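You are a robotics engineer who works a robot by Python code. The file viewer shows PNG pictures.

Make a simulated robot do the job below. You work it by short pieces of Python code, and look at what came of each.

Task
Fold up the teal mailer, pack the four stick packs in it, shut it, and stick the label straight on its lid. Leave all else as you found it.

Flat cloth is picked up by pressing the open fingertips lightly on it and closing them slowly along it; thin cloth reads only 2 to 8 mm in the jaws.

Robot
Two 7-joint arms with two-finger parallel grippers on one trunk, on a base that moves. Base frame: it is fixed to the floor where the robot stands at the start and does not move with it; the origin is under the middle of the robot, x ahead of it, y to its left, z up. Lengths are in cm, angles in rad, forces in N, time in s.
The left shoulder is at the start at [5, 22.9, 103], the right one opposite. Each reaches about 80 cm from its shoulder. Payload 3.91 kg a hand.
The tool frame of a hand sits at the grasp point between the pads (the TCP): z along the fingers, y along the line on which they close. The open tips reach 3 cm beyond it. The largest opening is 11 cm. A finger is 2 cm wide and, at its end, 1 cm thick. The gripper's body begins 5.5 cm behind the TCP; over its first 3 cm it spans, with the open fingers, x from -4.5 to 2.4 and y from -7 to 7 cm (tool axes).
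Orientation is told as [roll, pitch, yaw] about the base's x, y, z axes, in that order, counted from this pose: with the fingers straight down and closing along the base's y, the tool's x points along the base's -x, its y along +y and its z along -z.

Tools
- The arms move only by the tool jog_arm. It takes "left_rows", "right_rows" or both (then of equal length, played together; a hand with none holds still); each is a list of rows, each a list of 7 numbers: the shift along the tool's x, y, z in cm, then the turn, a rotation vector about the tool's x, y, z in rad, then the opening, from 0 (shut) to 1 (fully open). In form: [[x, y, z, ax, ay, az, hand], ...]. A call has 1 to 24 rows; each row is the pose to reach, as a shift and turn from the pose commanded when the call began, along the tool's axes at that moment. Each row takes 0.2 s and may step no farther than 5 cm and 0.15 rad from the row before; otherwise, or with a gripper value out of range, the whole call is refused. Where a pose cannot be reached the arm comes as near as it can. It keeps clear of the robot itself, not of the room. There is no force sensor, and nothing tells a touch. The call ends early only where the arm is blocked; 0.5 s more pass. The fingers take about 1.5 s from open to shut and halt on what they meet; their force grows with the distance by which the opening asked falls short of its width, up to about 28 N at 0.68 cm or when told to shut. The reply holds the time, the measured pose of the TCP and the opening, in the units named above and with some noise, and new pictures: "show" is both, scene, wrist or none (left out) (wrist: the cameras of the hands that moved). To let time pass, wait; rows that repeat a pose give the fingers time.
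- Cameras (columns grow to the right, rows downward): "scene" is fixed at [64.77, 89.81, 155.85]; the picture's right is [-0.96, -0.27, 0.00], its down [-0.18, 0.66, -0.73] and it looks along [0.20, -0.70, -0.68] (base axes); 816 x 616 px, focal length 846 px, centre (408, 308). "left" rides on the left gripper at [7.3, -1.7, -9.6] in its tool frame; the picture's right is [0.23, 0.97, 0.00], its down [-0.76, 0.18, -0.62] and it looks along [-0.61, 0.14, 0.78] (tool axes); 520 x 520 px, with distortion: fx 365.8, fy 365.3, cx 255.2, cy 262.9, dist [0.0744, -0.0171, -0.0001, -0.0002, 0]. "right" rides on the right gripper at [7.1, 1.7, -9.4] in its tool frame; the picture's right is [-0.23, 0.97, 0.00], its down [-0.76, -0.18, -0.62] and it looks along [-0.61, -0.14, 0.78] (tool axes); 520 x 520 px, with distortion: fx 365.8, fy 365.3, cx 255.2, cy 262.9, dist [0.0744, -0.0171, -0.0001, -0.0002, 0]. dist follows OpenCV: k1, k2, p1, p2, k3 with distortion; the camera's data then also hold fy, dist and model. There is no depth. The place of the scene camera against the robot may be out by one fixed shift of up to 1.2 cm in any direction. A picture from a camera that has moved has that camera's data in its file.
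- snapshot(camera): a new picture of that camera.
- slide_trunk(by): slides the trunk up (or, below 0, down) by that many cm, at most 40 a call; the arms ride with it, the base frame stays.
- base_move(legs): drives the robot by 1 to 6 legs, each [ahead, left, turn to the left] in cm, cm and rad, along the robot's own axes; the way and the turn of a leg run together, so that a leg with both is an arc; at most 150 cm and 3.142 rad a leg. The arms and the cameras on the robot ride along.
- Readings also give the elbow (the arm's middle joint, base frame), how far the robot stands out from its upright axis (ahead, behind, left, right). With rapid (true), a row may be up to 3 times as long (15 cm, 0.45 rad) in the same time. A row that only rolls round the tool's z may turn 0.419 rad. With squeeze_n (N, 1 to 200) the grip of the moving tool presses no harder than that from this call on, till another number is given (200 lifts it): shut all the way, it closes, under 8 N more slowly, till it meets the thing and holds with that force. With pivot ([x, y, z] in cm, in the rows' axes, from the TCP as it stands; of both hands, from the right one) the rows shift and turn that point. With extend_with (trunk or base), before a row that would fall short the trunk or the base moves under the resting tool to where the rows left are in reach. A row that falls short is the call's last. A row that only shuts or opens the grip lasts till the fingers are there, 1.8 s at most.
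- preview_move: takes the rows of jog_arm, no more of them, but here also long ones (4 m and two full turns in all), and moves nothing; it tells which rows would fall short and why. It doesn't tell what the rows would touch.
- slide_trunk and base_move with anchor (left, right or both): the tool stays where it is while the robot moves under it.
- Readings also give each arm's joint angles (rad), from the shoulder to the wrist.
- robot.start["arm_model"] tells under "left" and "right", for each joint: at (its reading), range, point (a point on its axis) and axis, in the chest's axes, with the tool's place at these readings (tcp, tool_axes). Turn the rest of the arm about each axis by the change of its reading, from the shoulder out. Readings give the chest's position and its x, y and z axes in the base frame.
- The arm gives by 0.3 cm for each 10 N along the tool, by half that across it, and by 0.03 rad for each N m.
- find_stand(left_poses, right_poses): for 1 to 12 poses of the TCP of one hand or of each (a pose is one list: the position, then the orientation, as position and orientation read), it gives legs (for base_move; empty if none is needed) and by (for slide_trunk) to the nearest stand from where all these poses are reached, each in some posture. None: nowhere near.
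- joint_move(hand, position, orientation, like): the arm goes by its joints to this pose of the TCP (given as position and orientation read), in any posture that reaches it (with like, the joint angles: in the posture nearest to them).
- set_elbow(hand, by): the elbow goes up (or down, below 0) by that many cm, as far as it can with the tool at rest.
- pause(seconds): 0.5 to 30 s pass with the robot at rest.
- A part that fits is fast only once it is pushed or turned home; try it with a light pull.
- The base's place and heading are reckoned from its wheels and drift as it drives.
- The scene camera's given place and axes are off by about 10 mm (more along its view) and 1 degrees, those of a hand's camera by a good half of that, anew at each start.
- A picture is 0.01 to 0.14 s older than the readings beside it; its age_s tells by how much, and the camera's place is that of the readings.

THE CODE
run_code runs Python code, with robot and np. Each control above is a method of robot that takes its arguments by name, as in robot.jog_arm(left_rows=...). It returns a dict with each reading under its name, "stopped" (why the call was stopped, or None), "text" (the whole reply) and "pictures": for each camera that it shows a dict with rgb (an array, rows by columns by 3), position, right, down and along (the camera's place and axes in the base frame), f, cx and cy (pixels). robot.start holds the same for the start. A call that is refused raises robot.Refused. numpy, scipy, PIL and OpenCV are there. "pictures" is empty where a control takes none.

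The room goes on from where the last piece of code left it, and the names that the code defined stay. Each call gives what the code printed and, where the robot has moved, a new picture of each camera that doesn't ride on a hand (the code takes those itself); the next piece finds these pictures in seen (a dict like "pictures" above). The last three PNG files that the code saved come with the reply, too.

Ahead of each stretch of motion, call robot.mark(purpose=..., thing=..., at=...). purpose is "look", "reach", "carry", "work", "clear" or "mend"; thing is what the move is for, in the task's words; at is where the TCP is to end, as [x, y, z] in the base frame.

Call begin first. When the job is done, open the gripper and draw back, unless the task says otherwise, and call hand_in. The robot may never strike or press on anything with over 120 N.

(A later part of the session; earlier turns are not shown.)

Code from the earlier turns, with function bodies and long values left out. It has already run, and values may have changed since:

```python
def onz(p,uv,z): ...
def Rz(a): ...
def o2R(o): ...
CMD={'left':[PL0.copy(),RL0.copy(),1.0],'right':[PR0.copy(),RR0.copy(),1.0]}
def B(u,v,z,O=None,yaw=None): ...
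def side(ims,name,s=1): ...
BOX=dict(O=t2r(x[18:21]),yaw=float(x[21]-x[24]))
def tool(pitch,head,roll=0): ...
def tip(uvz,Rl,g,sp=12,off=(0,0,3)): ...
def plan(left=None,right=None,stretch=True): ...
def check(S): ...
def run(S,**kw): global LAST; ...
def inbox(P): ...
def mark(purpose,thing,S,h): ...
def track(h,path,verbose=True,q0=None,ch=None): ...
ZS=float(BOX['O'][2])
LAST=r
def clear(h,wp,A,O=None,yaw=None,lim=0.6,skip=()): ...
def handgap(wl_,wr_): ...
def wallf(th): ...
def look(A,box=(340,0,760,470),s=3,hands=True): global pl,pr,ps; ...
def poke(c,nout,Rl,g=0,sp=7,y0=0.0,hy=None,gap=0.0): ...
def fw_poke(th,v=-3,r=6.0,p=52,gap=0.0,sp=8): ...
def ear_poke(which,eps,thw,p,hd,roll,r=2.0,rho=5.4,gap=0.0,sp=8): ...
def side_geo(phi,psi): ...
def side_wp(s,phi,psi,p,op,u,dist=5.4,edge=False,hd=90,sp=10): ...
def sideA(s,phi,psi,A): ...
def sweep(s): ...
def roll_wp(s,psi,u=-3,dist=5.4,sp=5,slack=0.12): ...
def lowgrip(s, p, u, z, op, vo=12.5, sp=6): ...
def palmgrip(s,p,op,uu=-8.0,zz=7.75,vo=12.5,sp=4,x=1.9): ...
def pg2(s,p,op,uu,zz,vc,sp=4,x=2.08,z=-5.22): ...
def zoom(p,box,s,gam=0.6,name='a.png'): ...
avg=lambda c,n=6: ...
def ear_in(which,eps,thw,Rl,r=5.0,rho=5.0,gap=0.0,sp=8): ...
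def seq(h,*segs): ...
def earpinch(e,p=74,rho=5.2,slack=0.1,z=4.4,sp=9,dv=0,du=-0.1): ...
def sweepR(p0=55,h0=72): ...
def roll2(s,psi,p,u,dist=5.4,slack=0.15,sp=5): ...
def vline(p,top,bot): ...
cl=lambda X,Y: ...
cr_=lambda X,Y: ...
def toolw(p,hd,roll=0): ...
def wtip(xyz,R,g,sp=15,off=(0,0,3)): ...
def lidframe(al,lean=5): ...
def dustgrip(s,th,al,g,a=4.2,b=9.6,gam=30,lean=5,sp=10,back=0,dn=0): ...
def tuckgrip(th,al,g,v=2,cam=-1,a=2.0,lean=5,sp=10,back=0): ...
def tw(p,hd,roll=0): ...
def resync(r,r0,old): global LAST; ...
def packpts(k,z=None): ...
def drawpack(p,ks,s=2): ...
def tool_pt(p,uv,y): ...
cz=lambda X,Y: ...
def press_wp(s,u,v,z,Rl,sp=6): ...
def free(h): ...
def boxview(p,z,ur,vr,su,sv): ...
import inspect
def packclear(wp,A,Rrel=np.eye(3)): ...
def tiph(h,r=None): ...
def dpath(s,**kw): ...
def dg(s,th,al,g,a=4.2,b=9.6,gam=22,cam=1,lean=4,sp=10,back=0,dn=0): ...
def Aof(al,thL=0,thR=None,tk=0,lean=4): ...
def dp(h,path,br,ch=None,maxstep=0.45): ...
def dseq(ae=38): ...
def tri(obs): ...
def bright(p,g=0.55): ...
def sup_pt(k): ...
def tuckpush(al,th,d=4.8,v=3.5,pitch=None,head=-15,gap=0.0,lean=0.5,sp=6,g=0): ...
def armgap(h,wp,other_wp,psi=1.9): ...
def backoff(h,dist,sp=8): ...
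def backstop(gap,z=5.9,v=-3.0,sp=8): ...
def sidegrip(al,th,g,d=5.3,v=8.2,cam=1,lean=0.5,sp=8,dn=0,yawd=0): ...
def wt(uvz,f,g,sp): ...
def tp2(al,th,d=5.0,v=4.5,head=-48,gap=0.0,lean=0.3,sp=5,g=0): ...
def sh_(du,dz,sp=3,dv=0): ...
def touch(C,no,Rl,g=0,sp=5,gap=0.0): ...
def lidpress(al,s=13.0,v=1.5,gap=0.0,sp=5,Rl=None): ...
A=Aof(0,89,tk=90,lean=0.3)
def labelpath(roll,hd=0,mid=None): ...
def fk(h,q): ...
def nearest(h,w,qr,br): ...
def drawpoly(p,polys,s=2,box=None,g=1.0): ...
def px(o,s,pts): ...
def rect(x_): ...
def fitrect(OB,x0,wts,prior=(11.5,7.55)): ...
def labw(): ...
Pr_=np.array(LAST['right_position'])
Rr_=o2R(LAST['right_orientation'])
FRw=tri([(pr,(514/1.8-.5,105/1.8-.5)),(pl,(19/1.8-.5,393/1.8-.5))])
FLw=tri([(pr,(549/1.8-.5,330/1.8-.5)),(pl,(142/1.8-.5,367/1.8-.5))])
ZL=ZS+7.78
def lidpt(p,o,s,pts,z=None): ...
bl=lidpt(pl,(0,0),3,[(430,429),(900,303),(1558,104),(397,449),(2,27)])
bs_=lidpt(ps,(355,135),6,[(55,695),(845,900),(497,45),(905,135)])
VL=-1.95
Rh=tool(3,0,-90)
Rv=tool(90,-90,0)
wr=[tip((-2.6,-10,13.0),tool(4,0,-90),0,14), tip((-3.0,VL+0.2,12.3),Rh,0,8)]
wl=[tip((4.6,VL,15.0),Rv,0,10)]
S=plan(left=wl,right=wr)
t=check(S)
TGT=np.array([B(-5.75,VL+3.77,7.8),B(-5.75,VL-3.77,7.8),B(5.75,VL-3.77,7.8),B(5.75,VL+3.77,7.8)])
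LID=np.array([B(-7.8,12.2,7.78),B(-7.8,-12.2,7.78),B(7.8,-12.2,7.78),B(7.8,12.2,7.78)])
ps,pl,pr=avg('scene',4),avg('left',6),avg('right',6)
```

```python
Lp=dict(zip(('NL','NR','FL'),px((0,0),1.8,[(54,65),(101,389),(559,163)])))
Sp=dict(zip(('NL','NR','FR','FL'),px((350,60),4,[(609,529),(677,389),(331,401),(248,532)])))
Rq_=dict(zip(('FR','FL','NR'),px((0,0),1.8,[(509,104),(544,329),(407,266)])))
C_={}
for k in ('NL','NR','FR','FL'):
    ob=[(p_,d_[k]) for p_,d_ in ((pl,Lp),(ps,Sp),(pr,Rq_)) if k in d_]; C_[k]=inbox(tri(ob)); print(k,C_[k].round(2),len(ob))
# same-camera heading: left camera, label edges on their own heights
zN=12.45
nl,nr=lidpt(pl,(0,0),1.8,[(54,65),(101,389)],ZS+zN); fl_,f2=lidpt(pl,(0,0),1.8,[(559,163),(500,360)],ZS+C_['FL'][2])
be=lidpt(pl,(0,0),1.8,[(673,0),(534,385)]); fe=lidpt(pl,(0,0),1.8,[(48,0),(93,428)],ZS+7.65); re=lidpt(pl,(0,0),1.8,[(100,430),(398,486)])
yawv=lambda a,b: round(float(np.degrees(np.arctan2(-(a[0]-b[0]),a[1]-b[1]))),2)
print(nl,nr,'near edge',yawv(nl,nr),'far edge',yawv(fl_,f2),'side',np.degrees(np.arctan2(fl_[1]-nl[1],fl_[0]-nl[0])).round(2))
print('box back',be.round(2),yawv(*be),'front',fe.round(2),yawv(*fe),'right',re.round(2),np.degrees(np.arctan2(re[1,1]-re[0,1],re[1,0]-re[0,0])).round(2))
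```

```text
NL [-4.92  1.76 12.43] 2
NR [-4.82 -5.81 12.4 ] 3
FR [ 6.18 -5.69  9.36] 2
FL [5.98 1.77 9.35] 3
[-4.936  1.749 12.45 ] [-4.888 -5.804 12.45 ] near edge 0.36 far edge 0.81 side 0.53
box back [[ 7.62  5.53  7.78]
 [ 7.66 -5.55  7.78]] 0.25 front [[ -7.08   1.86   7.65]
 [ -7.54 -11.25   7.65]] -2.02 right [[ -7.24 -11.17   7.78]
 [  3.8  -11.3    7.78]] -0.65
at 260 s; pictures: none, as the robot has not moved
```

```python
HDc=-0.6
wr=[tip((-3.33,VL+0.22,11.0),tool(3,HDc,-90),0,3), tip((-3.55,VL+0.22,10.0),tool(6.5,HDc,-90),0,2.5), tip((-3.8,VL+0.22,9.05),tool(10,HDc,-90),0,2.5)]
wl=[tip((4.1,VL,10.2),Rv,0,5)]
S=plan(left=wl,right=wr); t=check(S); track('left',S['left']); track('right',S['right'])
print([clear('right',w,A,lim=1.0) for w in S['right']][-2:], handgap(S['left'][-1],S['right'][-1]))
assert 'every row' in t
mark('carry','label',S,'right'); r=run(S)
ps,pl,pr=avg('scene',4),avg('left',6),avg('right',6)
side([drawpoly(pl,[TGT,LID],2),drawpoly(pr,[TGT,LID],2,None,0.8)],'b.png',0.9); drawpoly(ps,[TGT,LID],5,(355,100,580,340)).save('a.png')
```

```text
6 rows; every row is in reach
left min margin 0.25 at row 1/6 [ 1.42  0.04 -1.25  1.02  1.27 -1.75 -0.73] max step 0.11 end [ 1.35  0.05 -1.28  1.04  1.24 -1.69 -0.72] psi 1.2
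right min margin 0.23 at row 4/6 [ 0.81  0.2  -1.65  1.85 -0.67 -1.78  0.03] max step 0.07 end [ 0.74  0.2  -1.58  1.86 -0.66 -1.74 -0.03] psi 1.0
['fin+/F 0.7, tip+/Ld 0.5, fin+/Ld 0.4, fin+/Tk 0.6', 'fin+/F 0.3, tip-/Ld 1.0, tip+/Ld 0.1, fin+/Ld -0.0, tip+/Tk 0.9, fin+/Tk 0.2'] (6.7, 'Ltip-/Rtip-')
left tip(box) [ 3.8  -2.06 10.12] err [-0.31 -0.07 -0.08] [-0.006 -0.     0.005] w 0.04 q [ 1.29  0.04 -1.17  1.07  1.13 -1.75 -0.73]
right tip(box) [-3.77 -1.73  9.12] err [0.03 0.01 0.05] [-0.008 -0.006 -0.004] w 0.02 q [ 0.77  0.2  -1.62  1.86 -0.64 -1.77 -0.  ]
t 262.2 chest [29.12, 6.96, 121.68]
at 262 s; pictures: scene, b.png, a.png
```

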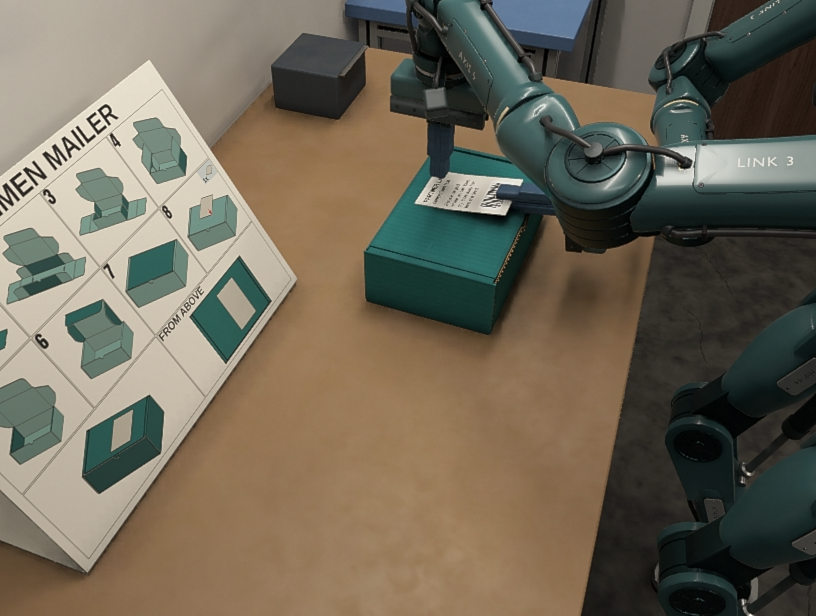

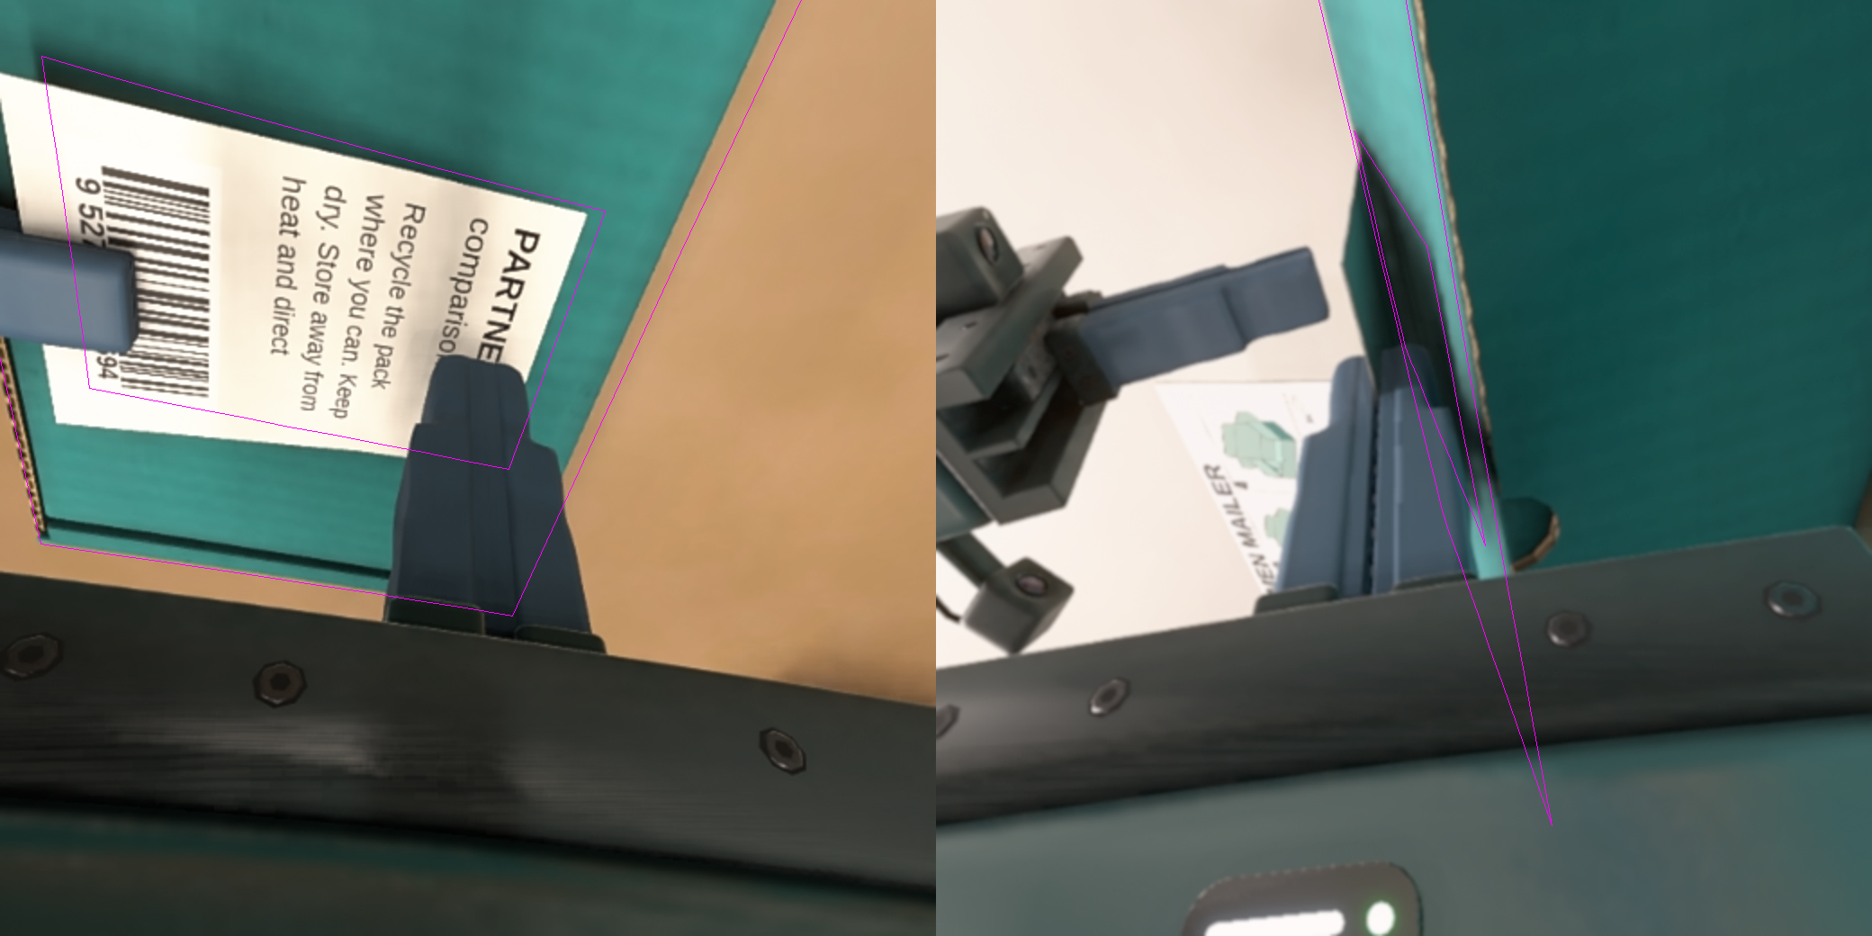

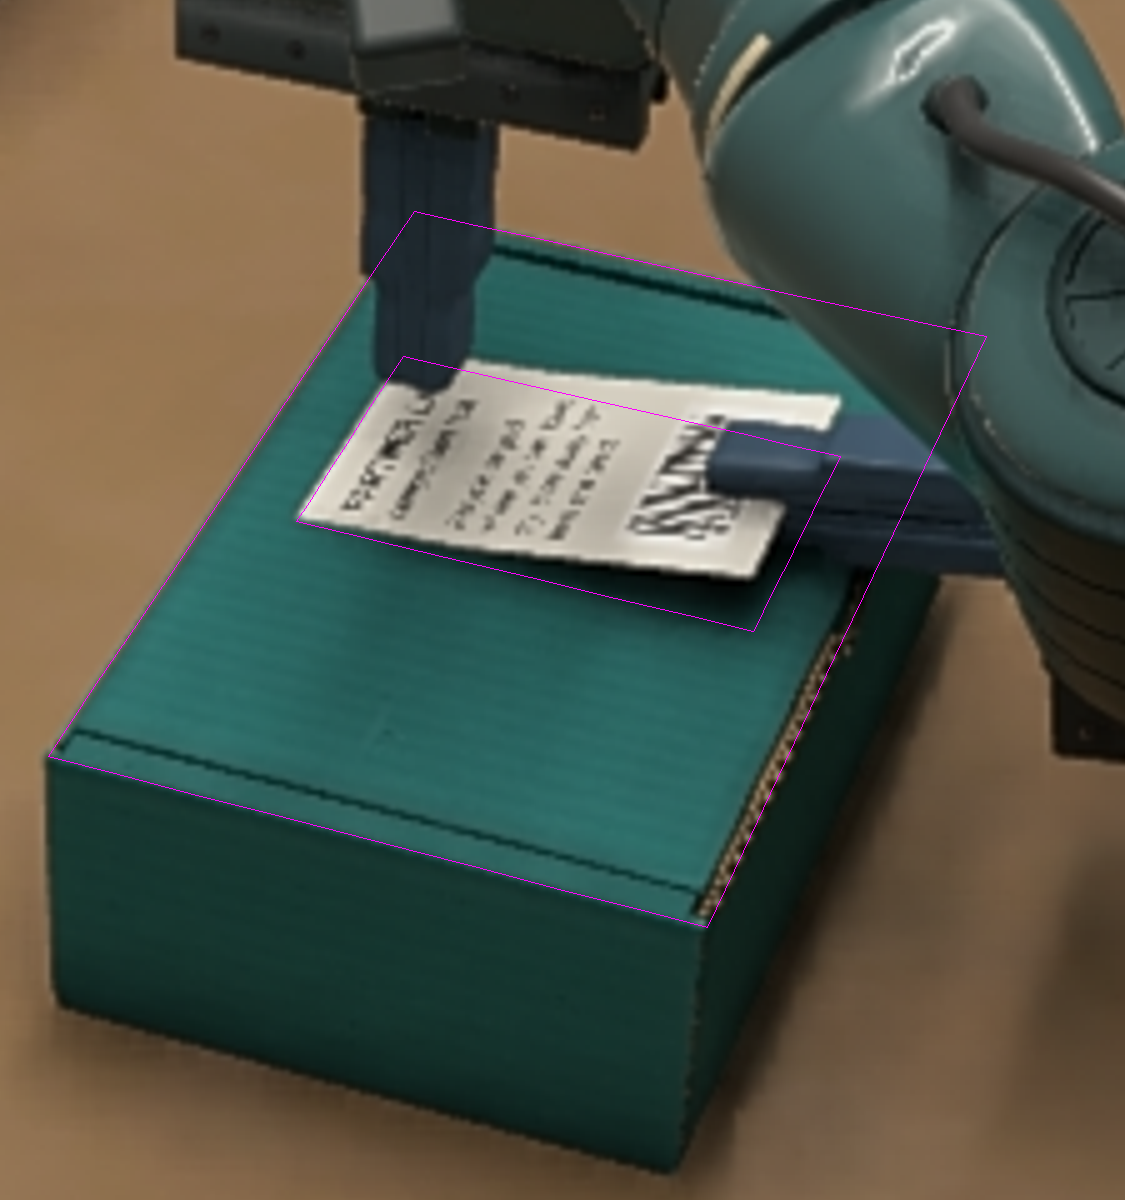

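```python
S=plan(left=[tip((4.3,VL,8.5),Rv,0,4), tip((4.3,VL,7.58),Rv,0,2)]); t=check(S); assert 'every row' in t
mark('work','label',S,'left'); r=run(S)
ps,pl,pr=avg('scene',4),avg('left',6),avg('right',6)
side([drawpoly(pl,[TGT,LID],2),drawpoly(pr,[],2,None,0.7)],'b.png',0.9); drawpoly(ps,[TGT],6,(380,110,580,260)).save('a.png')
```

```text
5 rows; every row is in reach
left tip(box) [ 4.07 -2.13  7.7 ] err [-0.25 -0.15  0.12] [-0.004 -0.001  0.003] w 0.04 q [ 1.25  0.04 -1.19  1.04  1.11 -1.7  -0.75]
right tip(box) [-3.76 -1.72  9.16] err [0.04 0.02 0.09] [-0.008 -0.005 -0.003] w 0.02 q [ 0.77  0.2  -1.62  1.86 -0.64 -1.77 -0.  ]
t 263.4 chest [29.08, 6.96, 121.69]
at 263 s; pictures: scene, b.png, a.png
```

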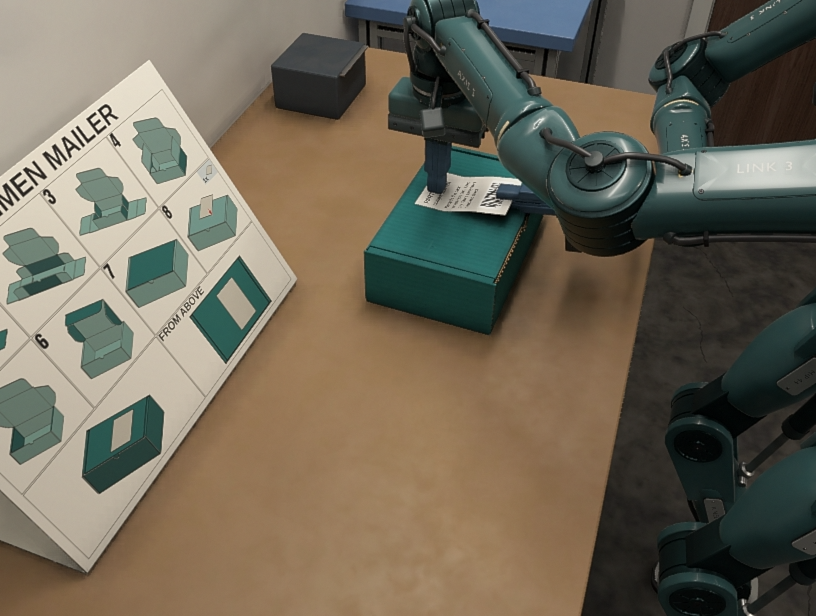

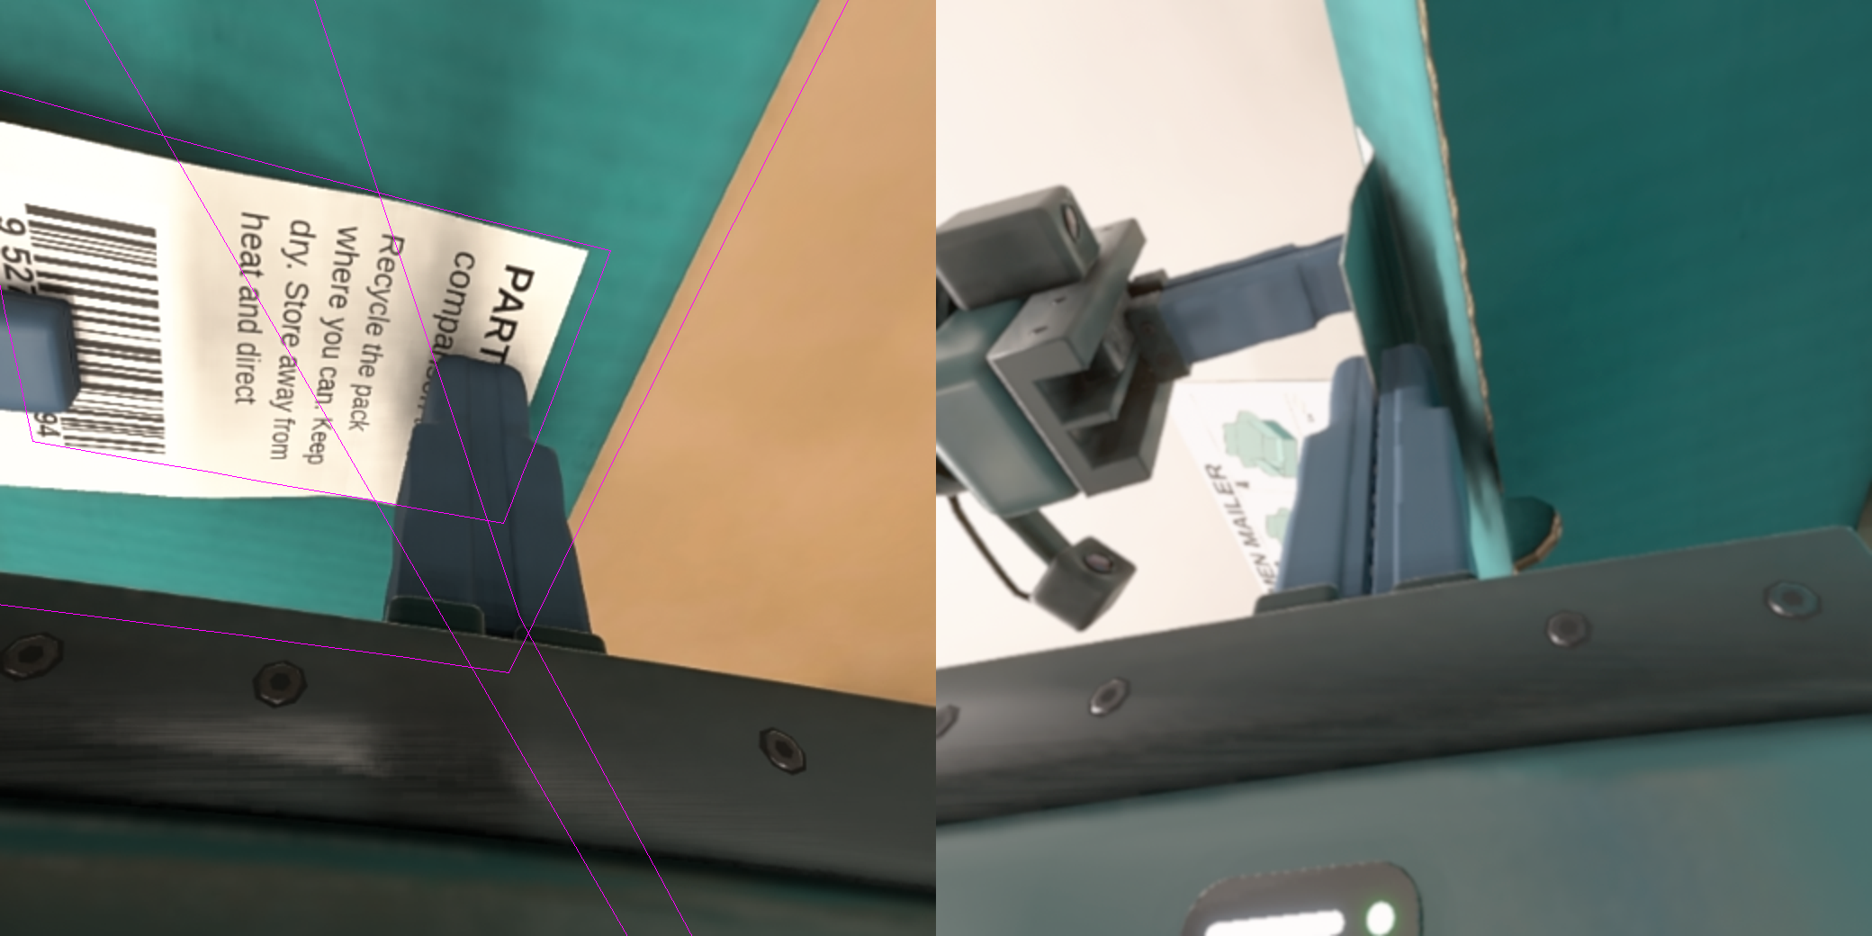

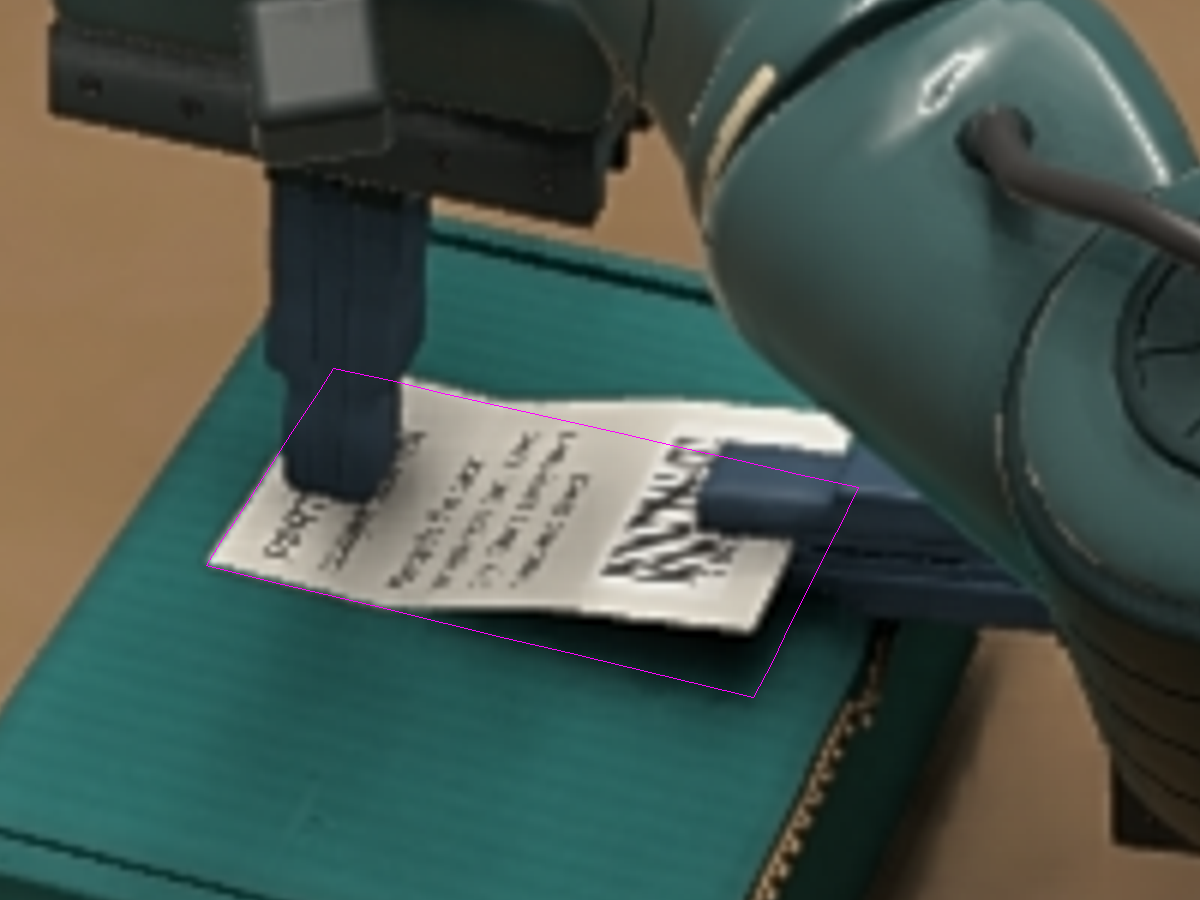

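```python
Pr,Rr_,_=CMD['right']; Rb_=Rz(BOX['yaw'])
P1=Pr+[0,0,0.33]
seg1=[(P1,Rr_,0.07,3,0.4)]
seg2=[(P1+Rb_@np.array([-3.2,0,0.3]),Rr_,0.07,5), tip((-9,-6,11.5),tool(14,3,-90),0.2,10), tip((-7,-22,16),tool(28,12,-90),0.75,16)]
S=seq('right',seg1,seg2); t=check(S); track('right',S['right'])
print([clear('right',w,A,lim=0.8) for w in S['right']], min(handgap(CMD['left'],b) for b in S['right']))
assert 'every row' in t
mark('clear','label',S,'right'); r=run(S)
ps,pl=avg('scene',4),avg('left',6)
drawpoly(pl,[TGT],2).save('b.png'); drawpoly(ps,[TGT],6,(380,110,580,260)).save('a.png')
```

```text
14 rows; right hand would fall short: row 12, 13, 14 (row 12: joint 4 at its end (1 is at the shoulder); short by 1.3 cm and 0.017 rad; the last pose is in reach with the trunk moved by -25.0 cm; with extend_with the robot looks for a place from which the rows are in reach)
right min margin -0.10 at row 14/14 [ 0.76  1.16 -1.22  2.62  0.01 -1.33 -0.19] max step 0.18 end [ 0.76  1.16 -1.22  2.62  0.01 -1.33 -0.19] psi 1.4
['fin+/F 0.3, tip+/Ld 0.0, fin+/Ld -0.0, fin+/Tk 0.2', 'fin+/F 0.2, tip+/Ld -0.0, fin+/Ld -0.0, fin+/Tk 0.1', 'tip+/F 0.7, fin+/F 0.3, tip+/Ld 0.1, fin+/Ld 0.4, tip+/Tk 0.6, fin+/Tk 0.3', 'tip+/F 0.6, tip+/Ld 0.2, tip+/Tk 0.5', 'tip+/F 0.6, tip+/Ld 0.2, tip+/Tk 0.5', 'tip+/F 0.7, tip+/Ld 0.6, tip+/Tk 0.7', '', '', '', '', '', '', '', ''] (5.8, 'Lrail/Rtip-')
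Traceback (most recent call last):
  File "code182", line 7, in <module>
    assert 'every row' in t
           ^^^^^^^^^^^^^^^^
AssertionError
at 263 s; pictures: scene
```

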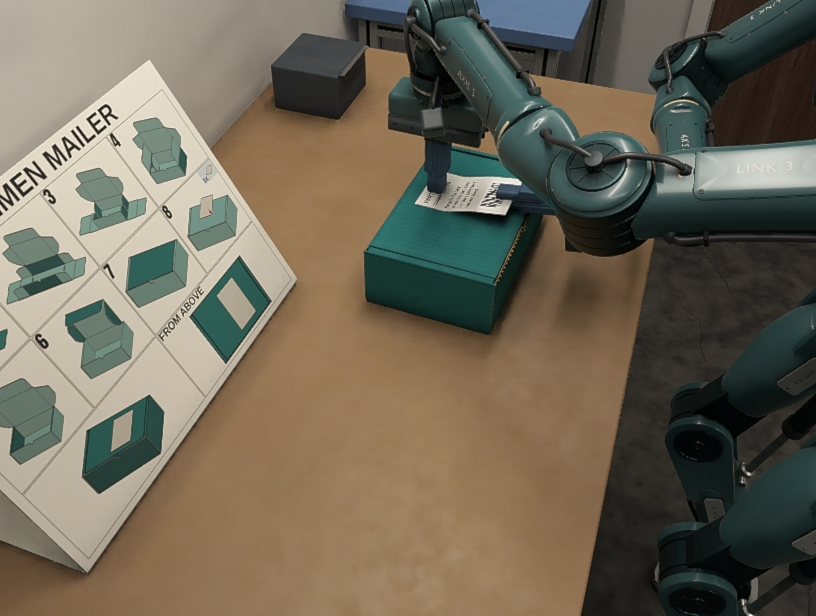

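```python
P1=Pr+[0,0,0.38]
S=seq('right',[(P1,Rr_,0.07,3,0.4)],[(P1+Rb_@np.array([-3.8,0,0.35]),Rr_,0.07,5)]); t=check(S); assert 'every row' in t
mark('clear','label',S,'right'); r=run(S)
ps,pl,pr=avg('scene',4),avg('left',6),avg('right',6)
side([drawpoly(pl,[TGT],2),drawpoly(pr,[],2,None,0.7)],'b.png',0.9); drawpoly(ps,[TGT],6,(380,110,580,260)).save('a.png')
```

```text
6 rows; every row is in reach
left tip(box) [ 4.05 -2.14  7.67] err [-0.27 -0.16  0.09] [-0.003 -0.001  0.004] w 0.04 q [ 1.25  0.04 -1.19  1.04  1.11 -1.7  -0.75]
right tip(box) [-7.51 -1.87  9.91] err [ 0.08 -0.13  0.11] [-0.008 -0.005 -0.003] w 0.82 q [ 0.66  0.19 -1.59  1.94 -0.76 -1.82 -0.1 ]
t 265.1 chest [29.07, 6.95, 121.69]
at 265 s; pictures: scene, b.png, a.png
```

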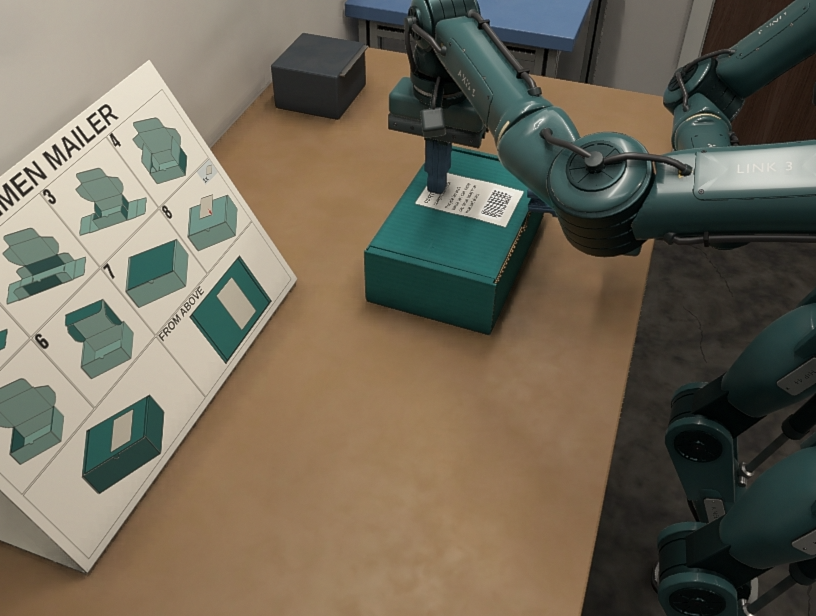

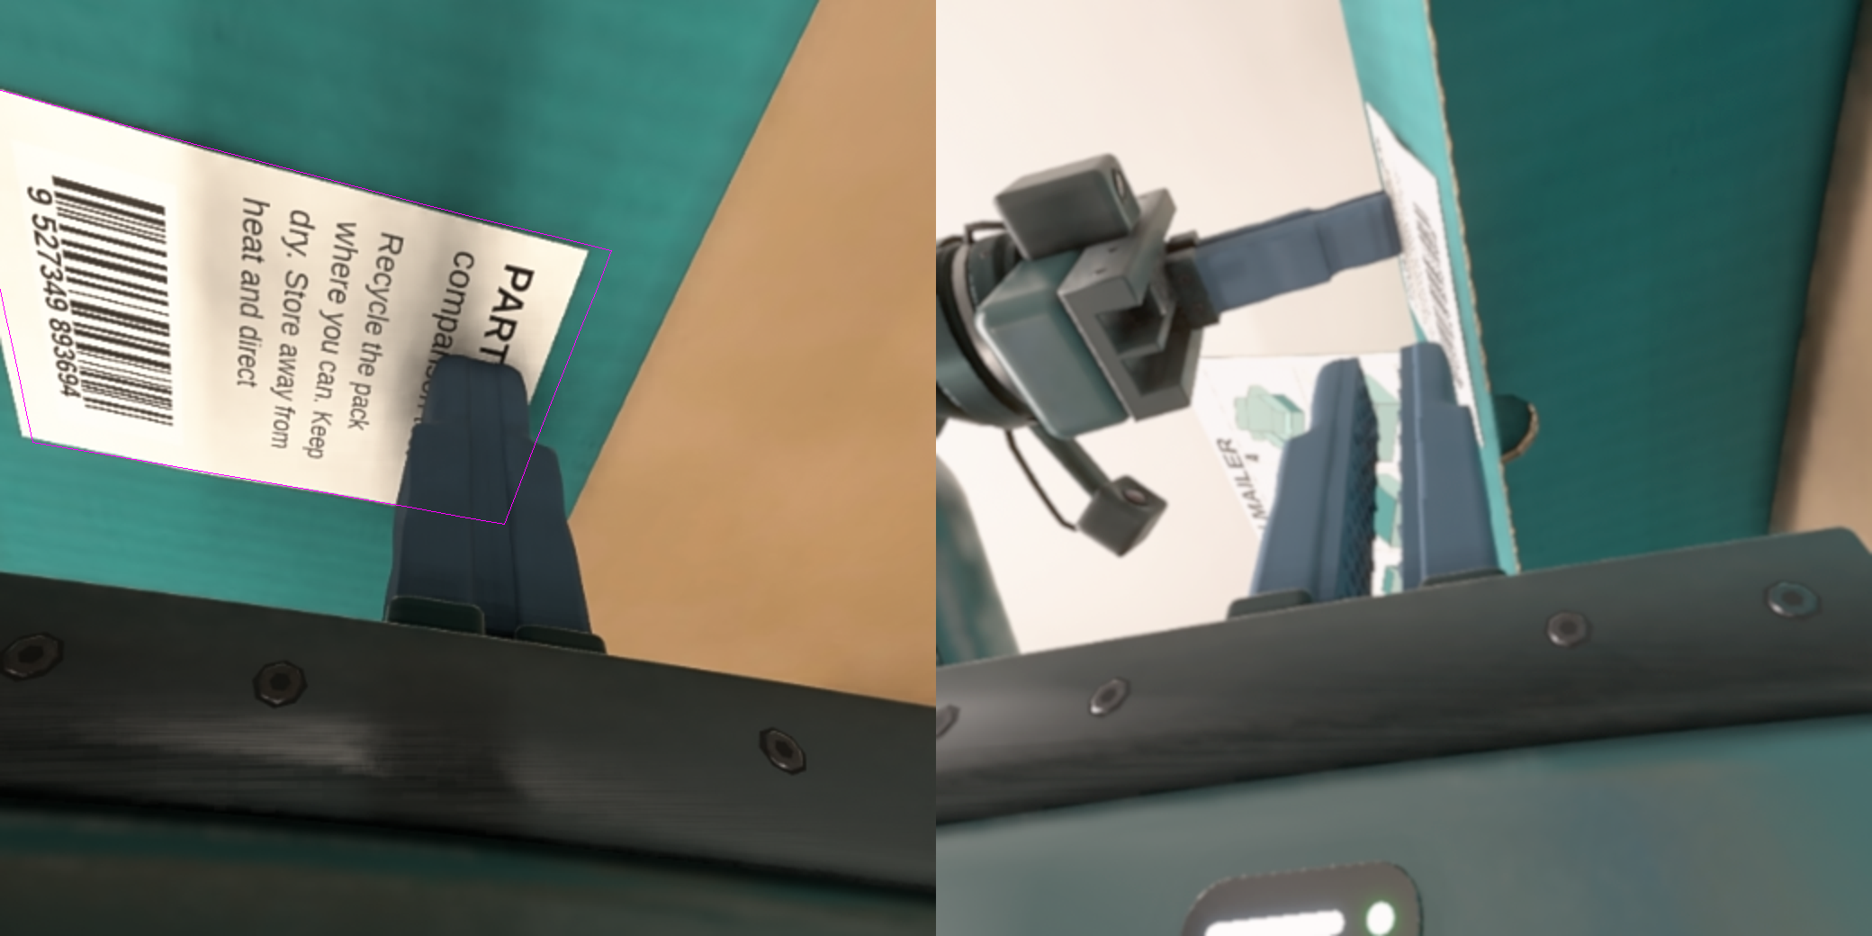

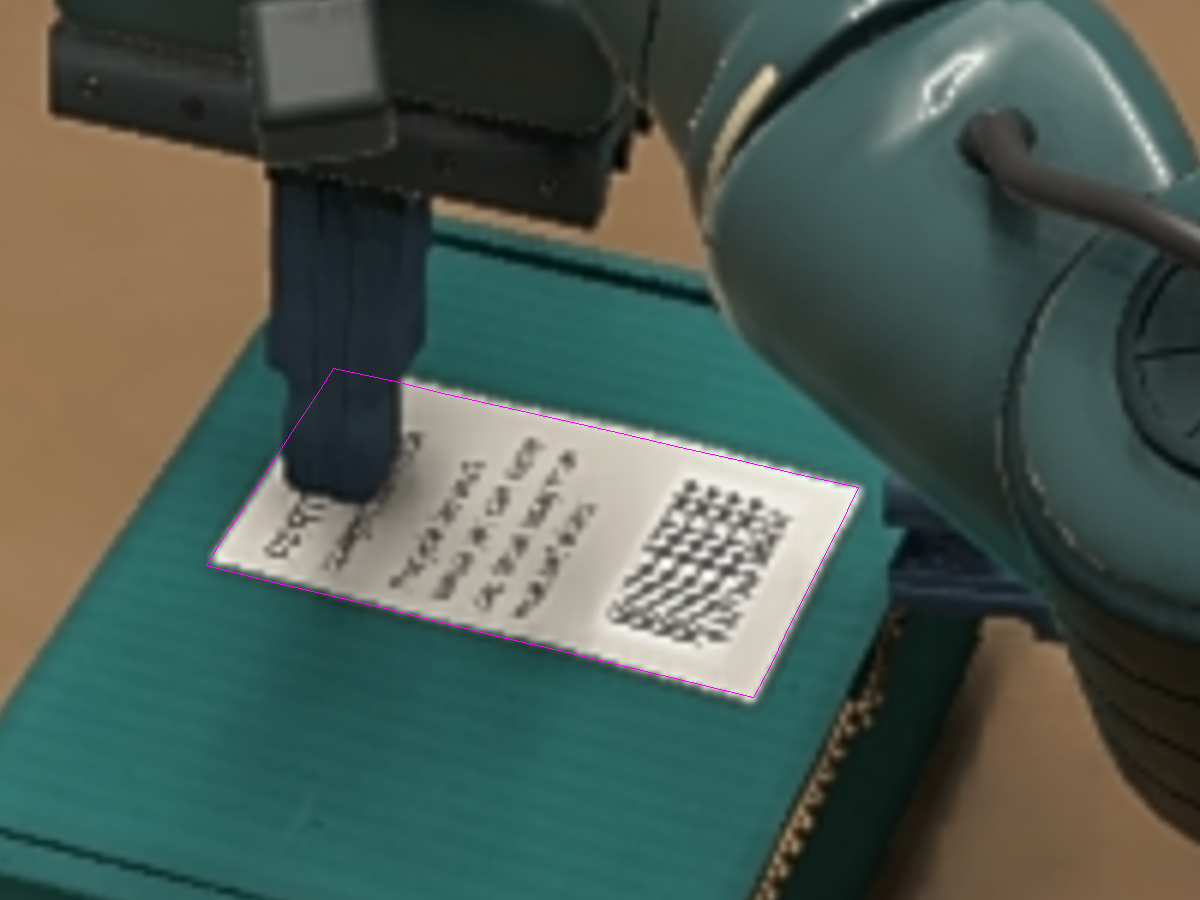

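```python
free('right')
wr=[tip((-8.5,-7,11.3),tool(10,0,-90),0.15,12), tip((-4,-18,13),tool(10,3,-90),0.5,16), tip((-1,-27,14),tool(10,5,-90),0.8,16)]
wl=[tip((4.2,VL,8.9),Rv,0,4), tip((0.25,VL+0.1,8.9),Rv,0,7), tip((0.2,VL+0.1,7.42),Rv,0,2.5)]
S=plan(left=wl,right=wr); t=check(S); track('right',S['right'])
print([clear('right',w,A,lim=0.8) for w in S['right']], min(handgap(a,b) for a,b in zip(S['left'],S['right'])))
assert 'every row' in t
mark('work','label',S,'left'); r=run(S)
ps,pl,pr=avg('scene',6),avg('left',6),avg('right',6)
side([drawpoly(pl,[TGT],2),drawpoly(pr,[],2,None,0.7)],'b.png',0.9); zoom(ps,(355,120,580,340),5,0.7,'a.png')
```

```text
10 rows; every row is in reach
right min margin 0.15 at row 9/10 [ 0.43  1.05 -1.12  2.36 -0.6  -1.21 -0.01] max step 0.12 end [ 0.34  1.14 -0.99  2.35 -0.57 -1.1   0.03] psi 1.4
['', '', '', '', '', '', '', '', '', ''] (7.2, 'Lrail/Rtip-')
left tip(box) [-0.11 -1.91  7.7 ] err [-0.32 -0.02  0.28] [-0.004 -0.003  0.004] w 0.04 q [ 1.2   0.13 -1.2   1.3   1.13 -1.75 -0.61]
right tip(box) [ -1.32 -26.94  13.67] err [-0.31  0.08 -0.32] [0.006 0.002 0.004] w 8.85 q [ 0.62  1.2  -1.32  2.35 -0.59 -1.16  0.16]
t 267.5 chest [29.1, 6.89, 121.79]
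at 267 s; pictures: scene, b.png, a.png
```

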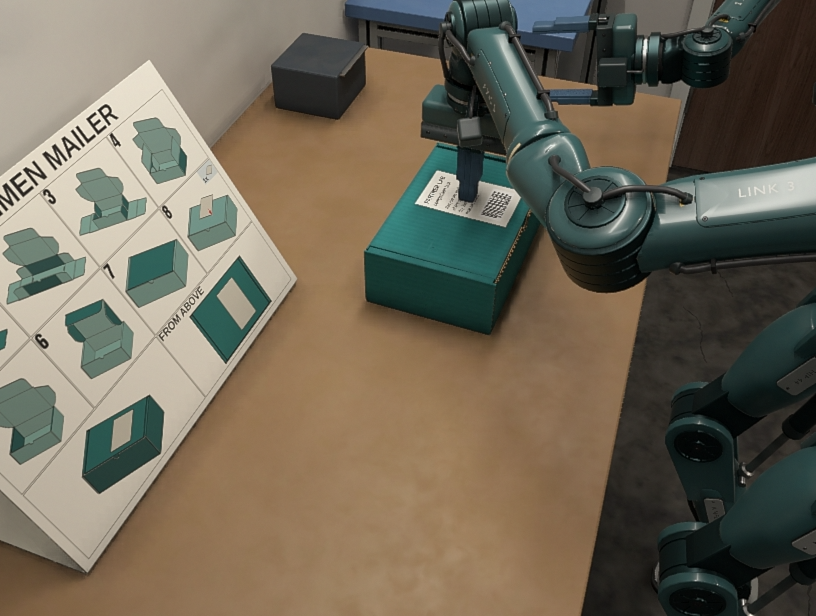

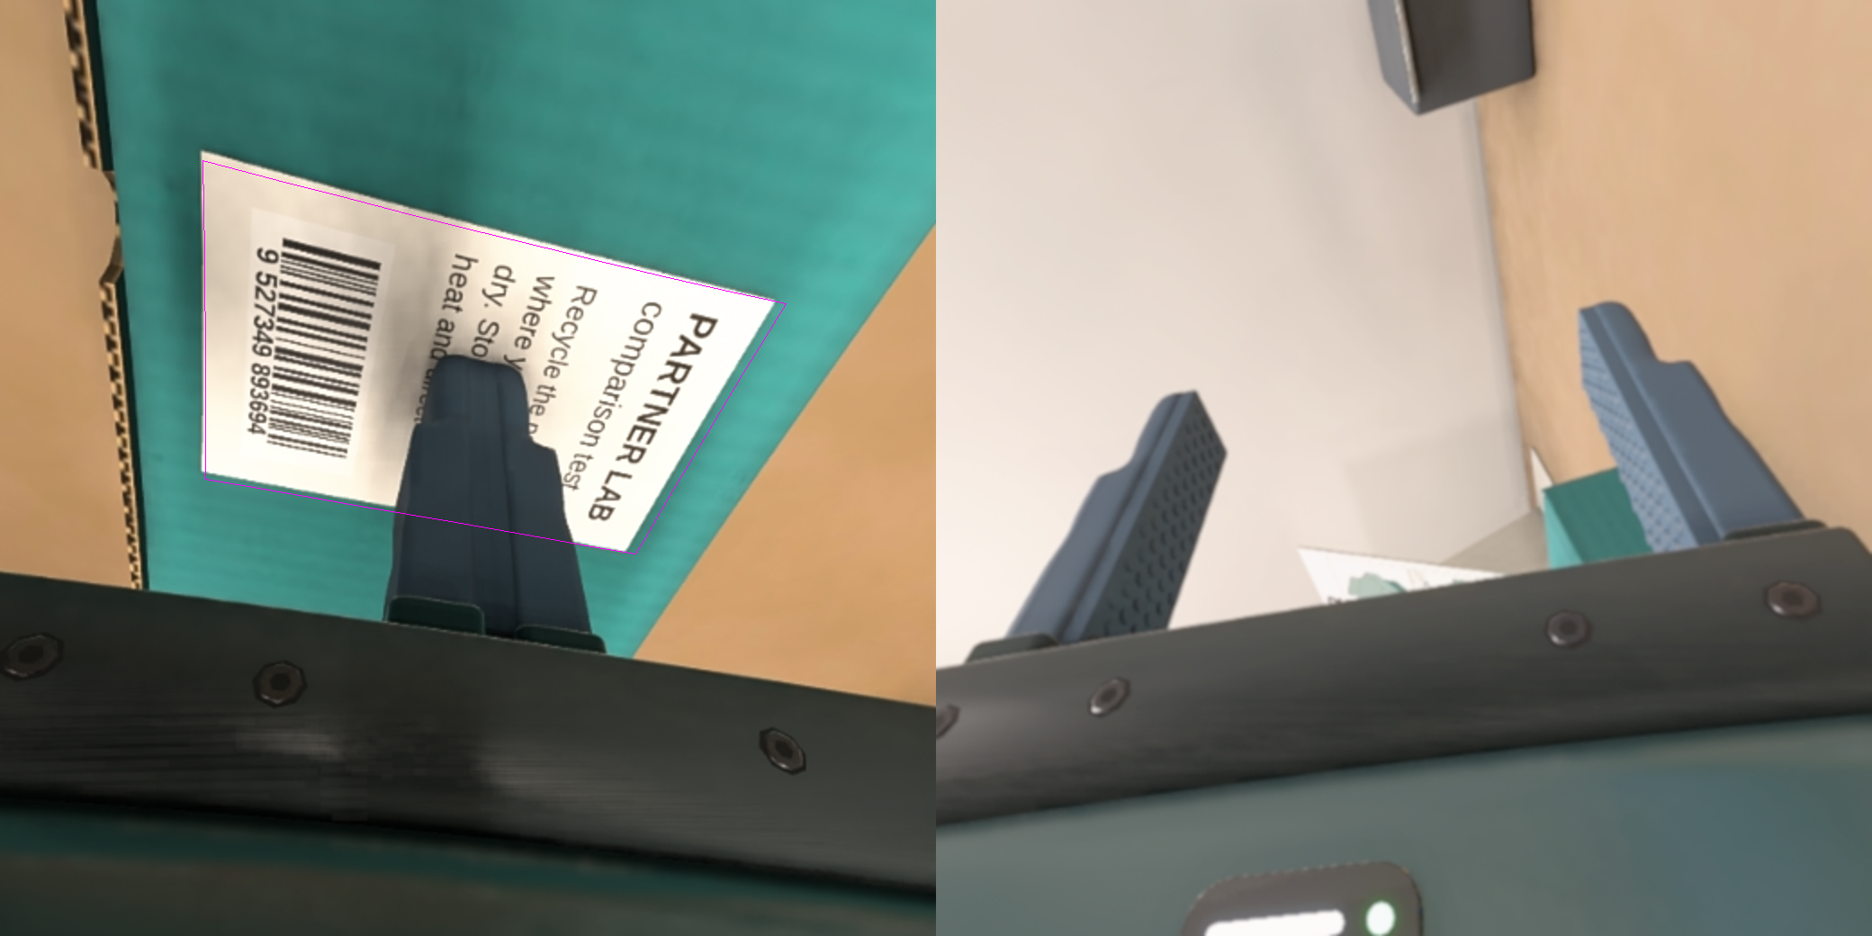

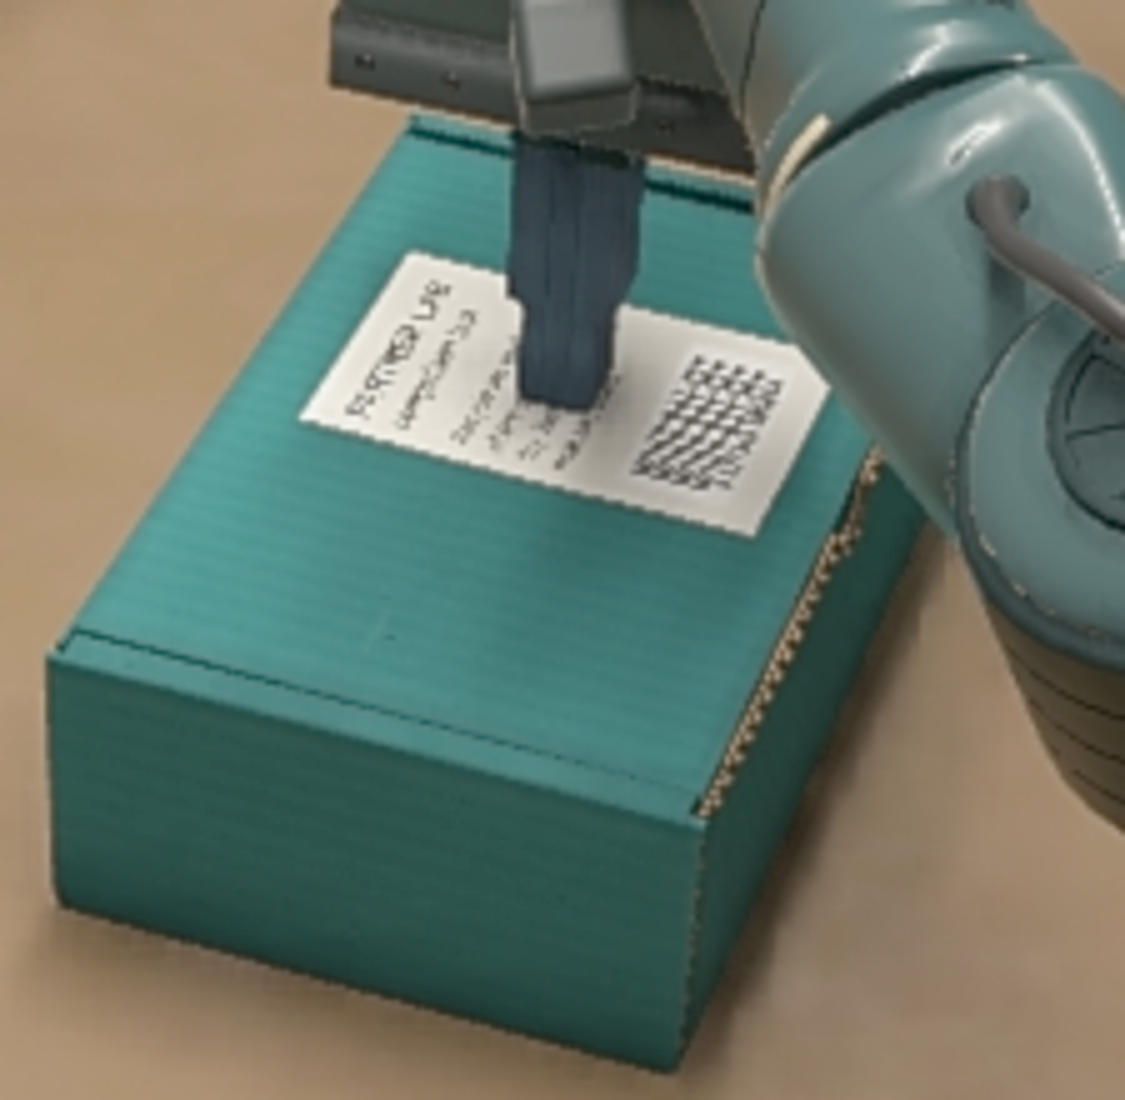

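```python
wl=[tip((0.1,VL+0.1,8.8),Rv,0,4), tip((-3.55,VL+0.1,8.8),Rv,0,7), tip((-3.55,VL+0.1,7.3),Rv,0,2.5)]
S=plan(left=wl); t=check(S); track('left',S['left']); assert 'every row' in t
mark('work','label',S,'left'); r=run(S)
ps,pl=avg('scene',6),avg('left',6)
drawpoly(pl,[],2).save('b.png'); zoom(ps,(355,120,580,340),5,0.7,'a.png')
```

```text
8 rows; every row is in reach
left min margin 0.22 at row 5/8 [ 1.2   0.2  -1.23  1.48  1.18 -1.79 -0.49] max step 0.07 end [ 1.18  0.2  -1.24  1.47  1.16 -1.76 -0.5 ] psi 1.1
left tip(box) [-3.71 -1.99  7.54] err [-0.18 -0.1   0.24] [-0.007 -0.002  0.003] w 0.04 q [ 1.2   0.21 -1.27  1.48  1.19 -1.74 -0.48]
right tip(box) [ -1.32 -26.91  13.64] err [-0.31  0.11 -0.35] [0.006 0.002 0.002] w 8.85 q [ 0.62  1.2  -1.32  2.35 -0.59 -1.17  0.16]
t 269.2 chest [29.08, 6.95, 121.8]
at 269 s; pictures: scene, b.png, a.png
```

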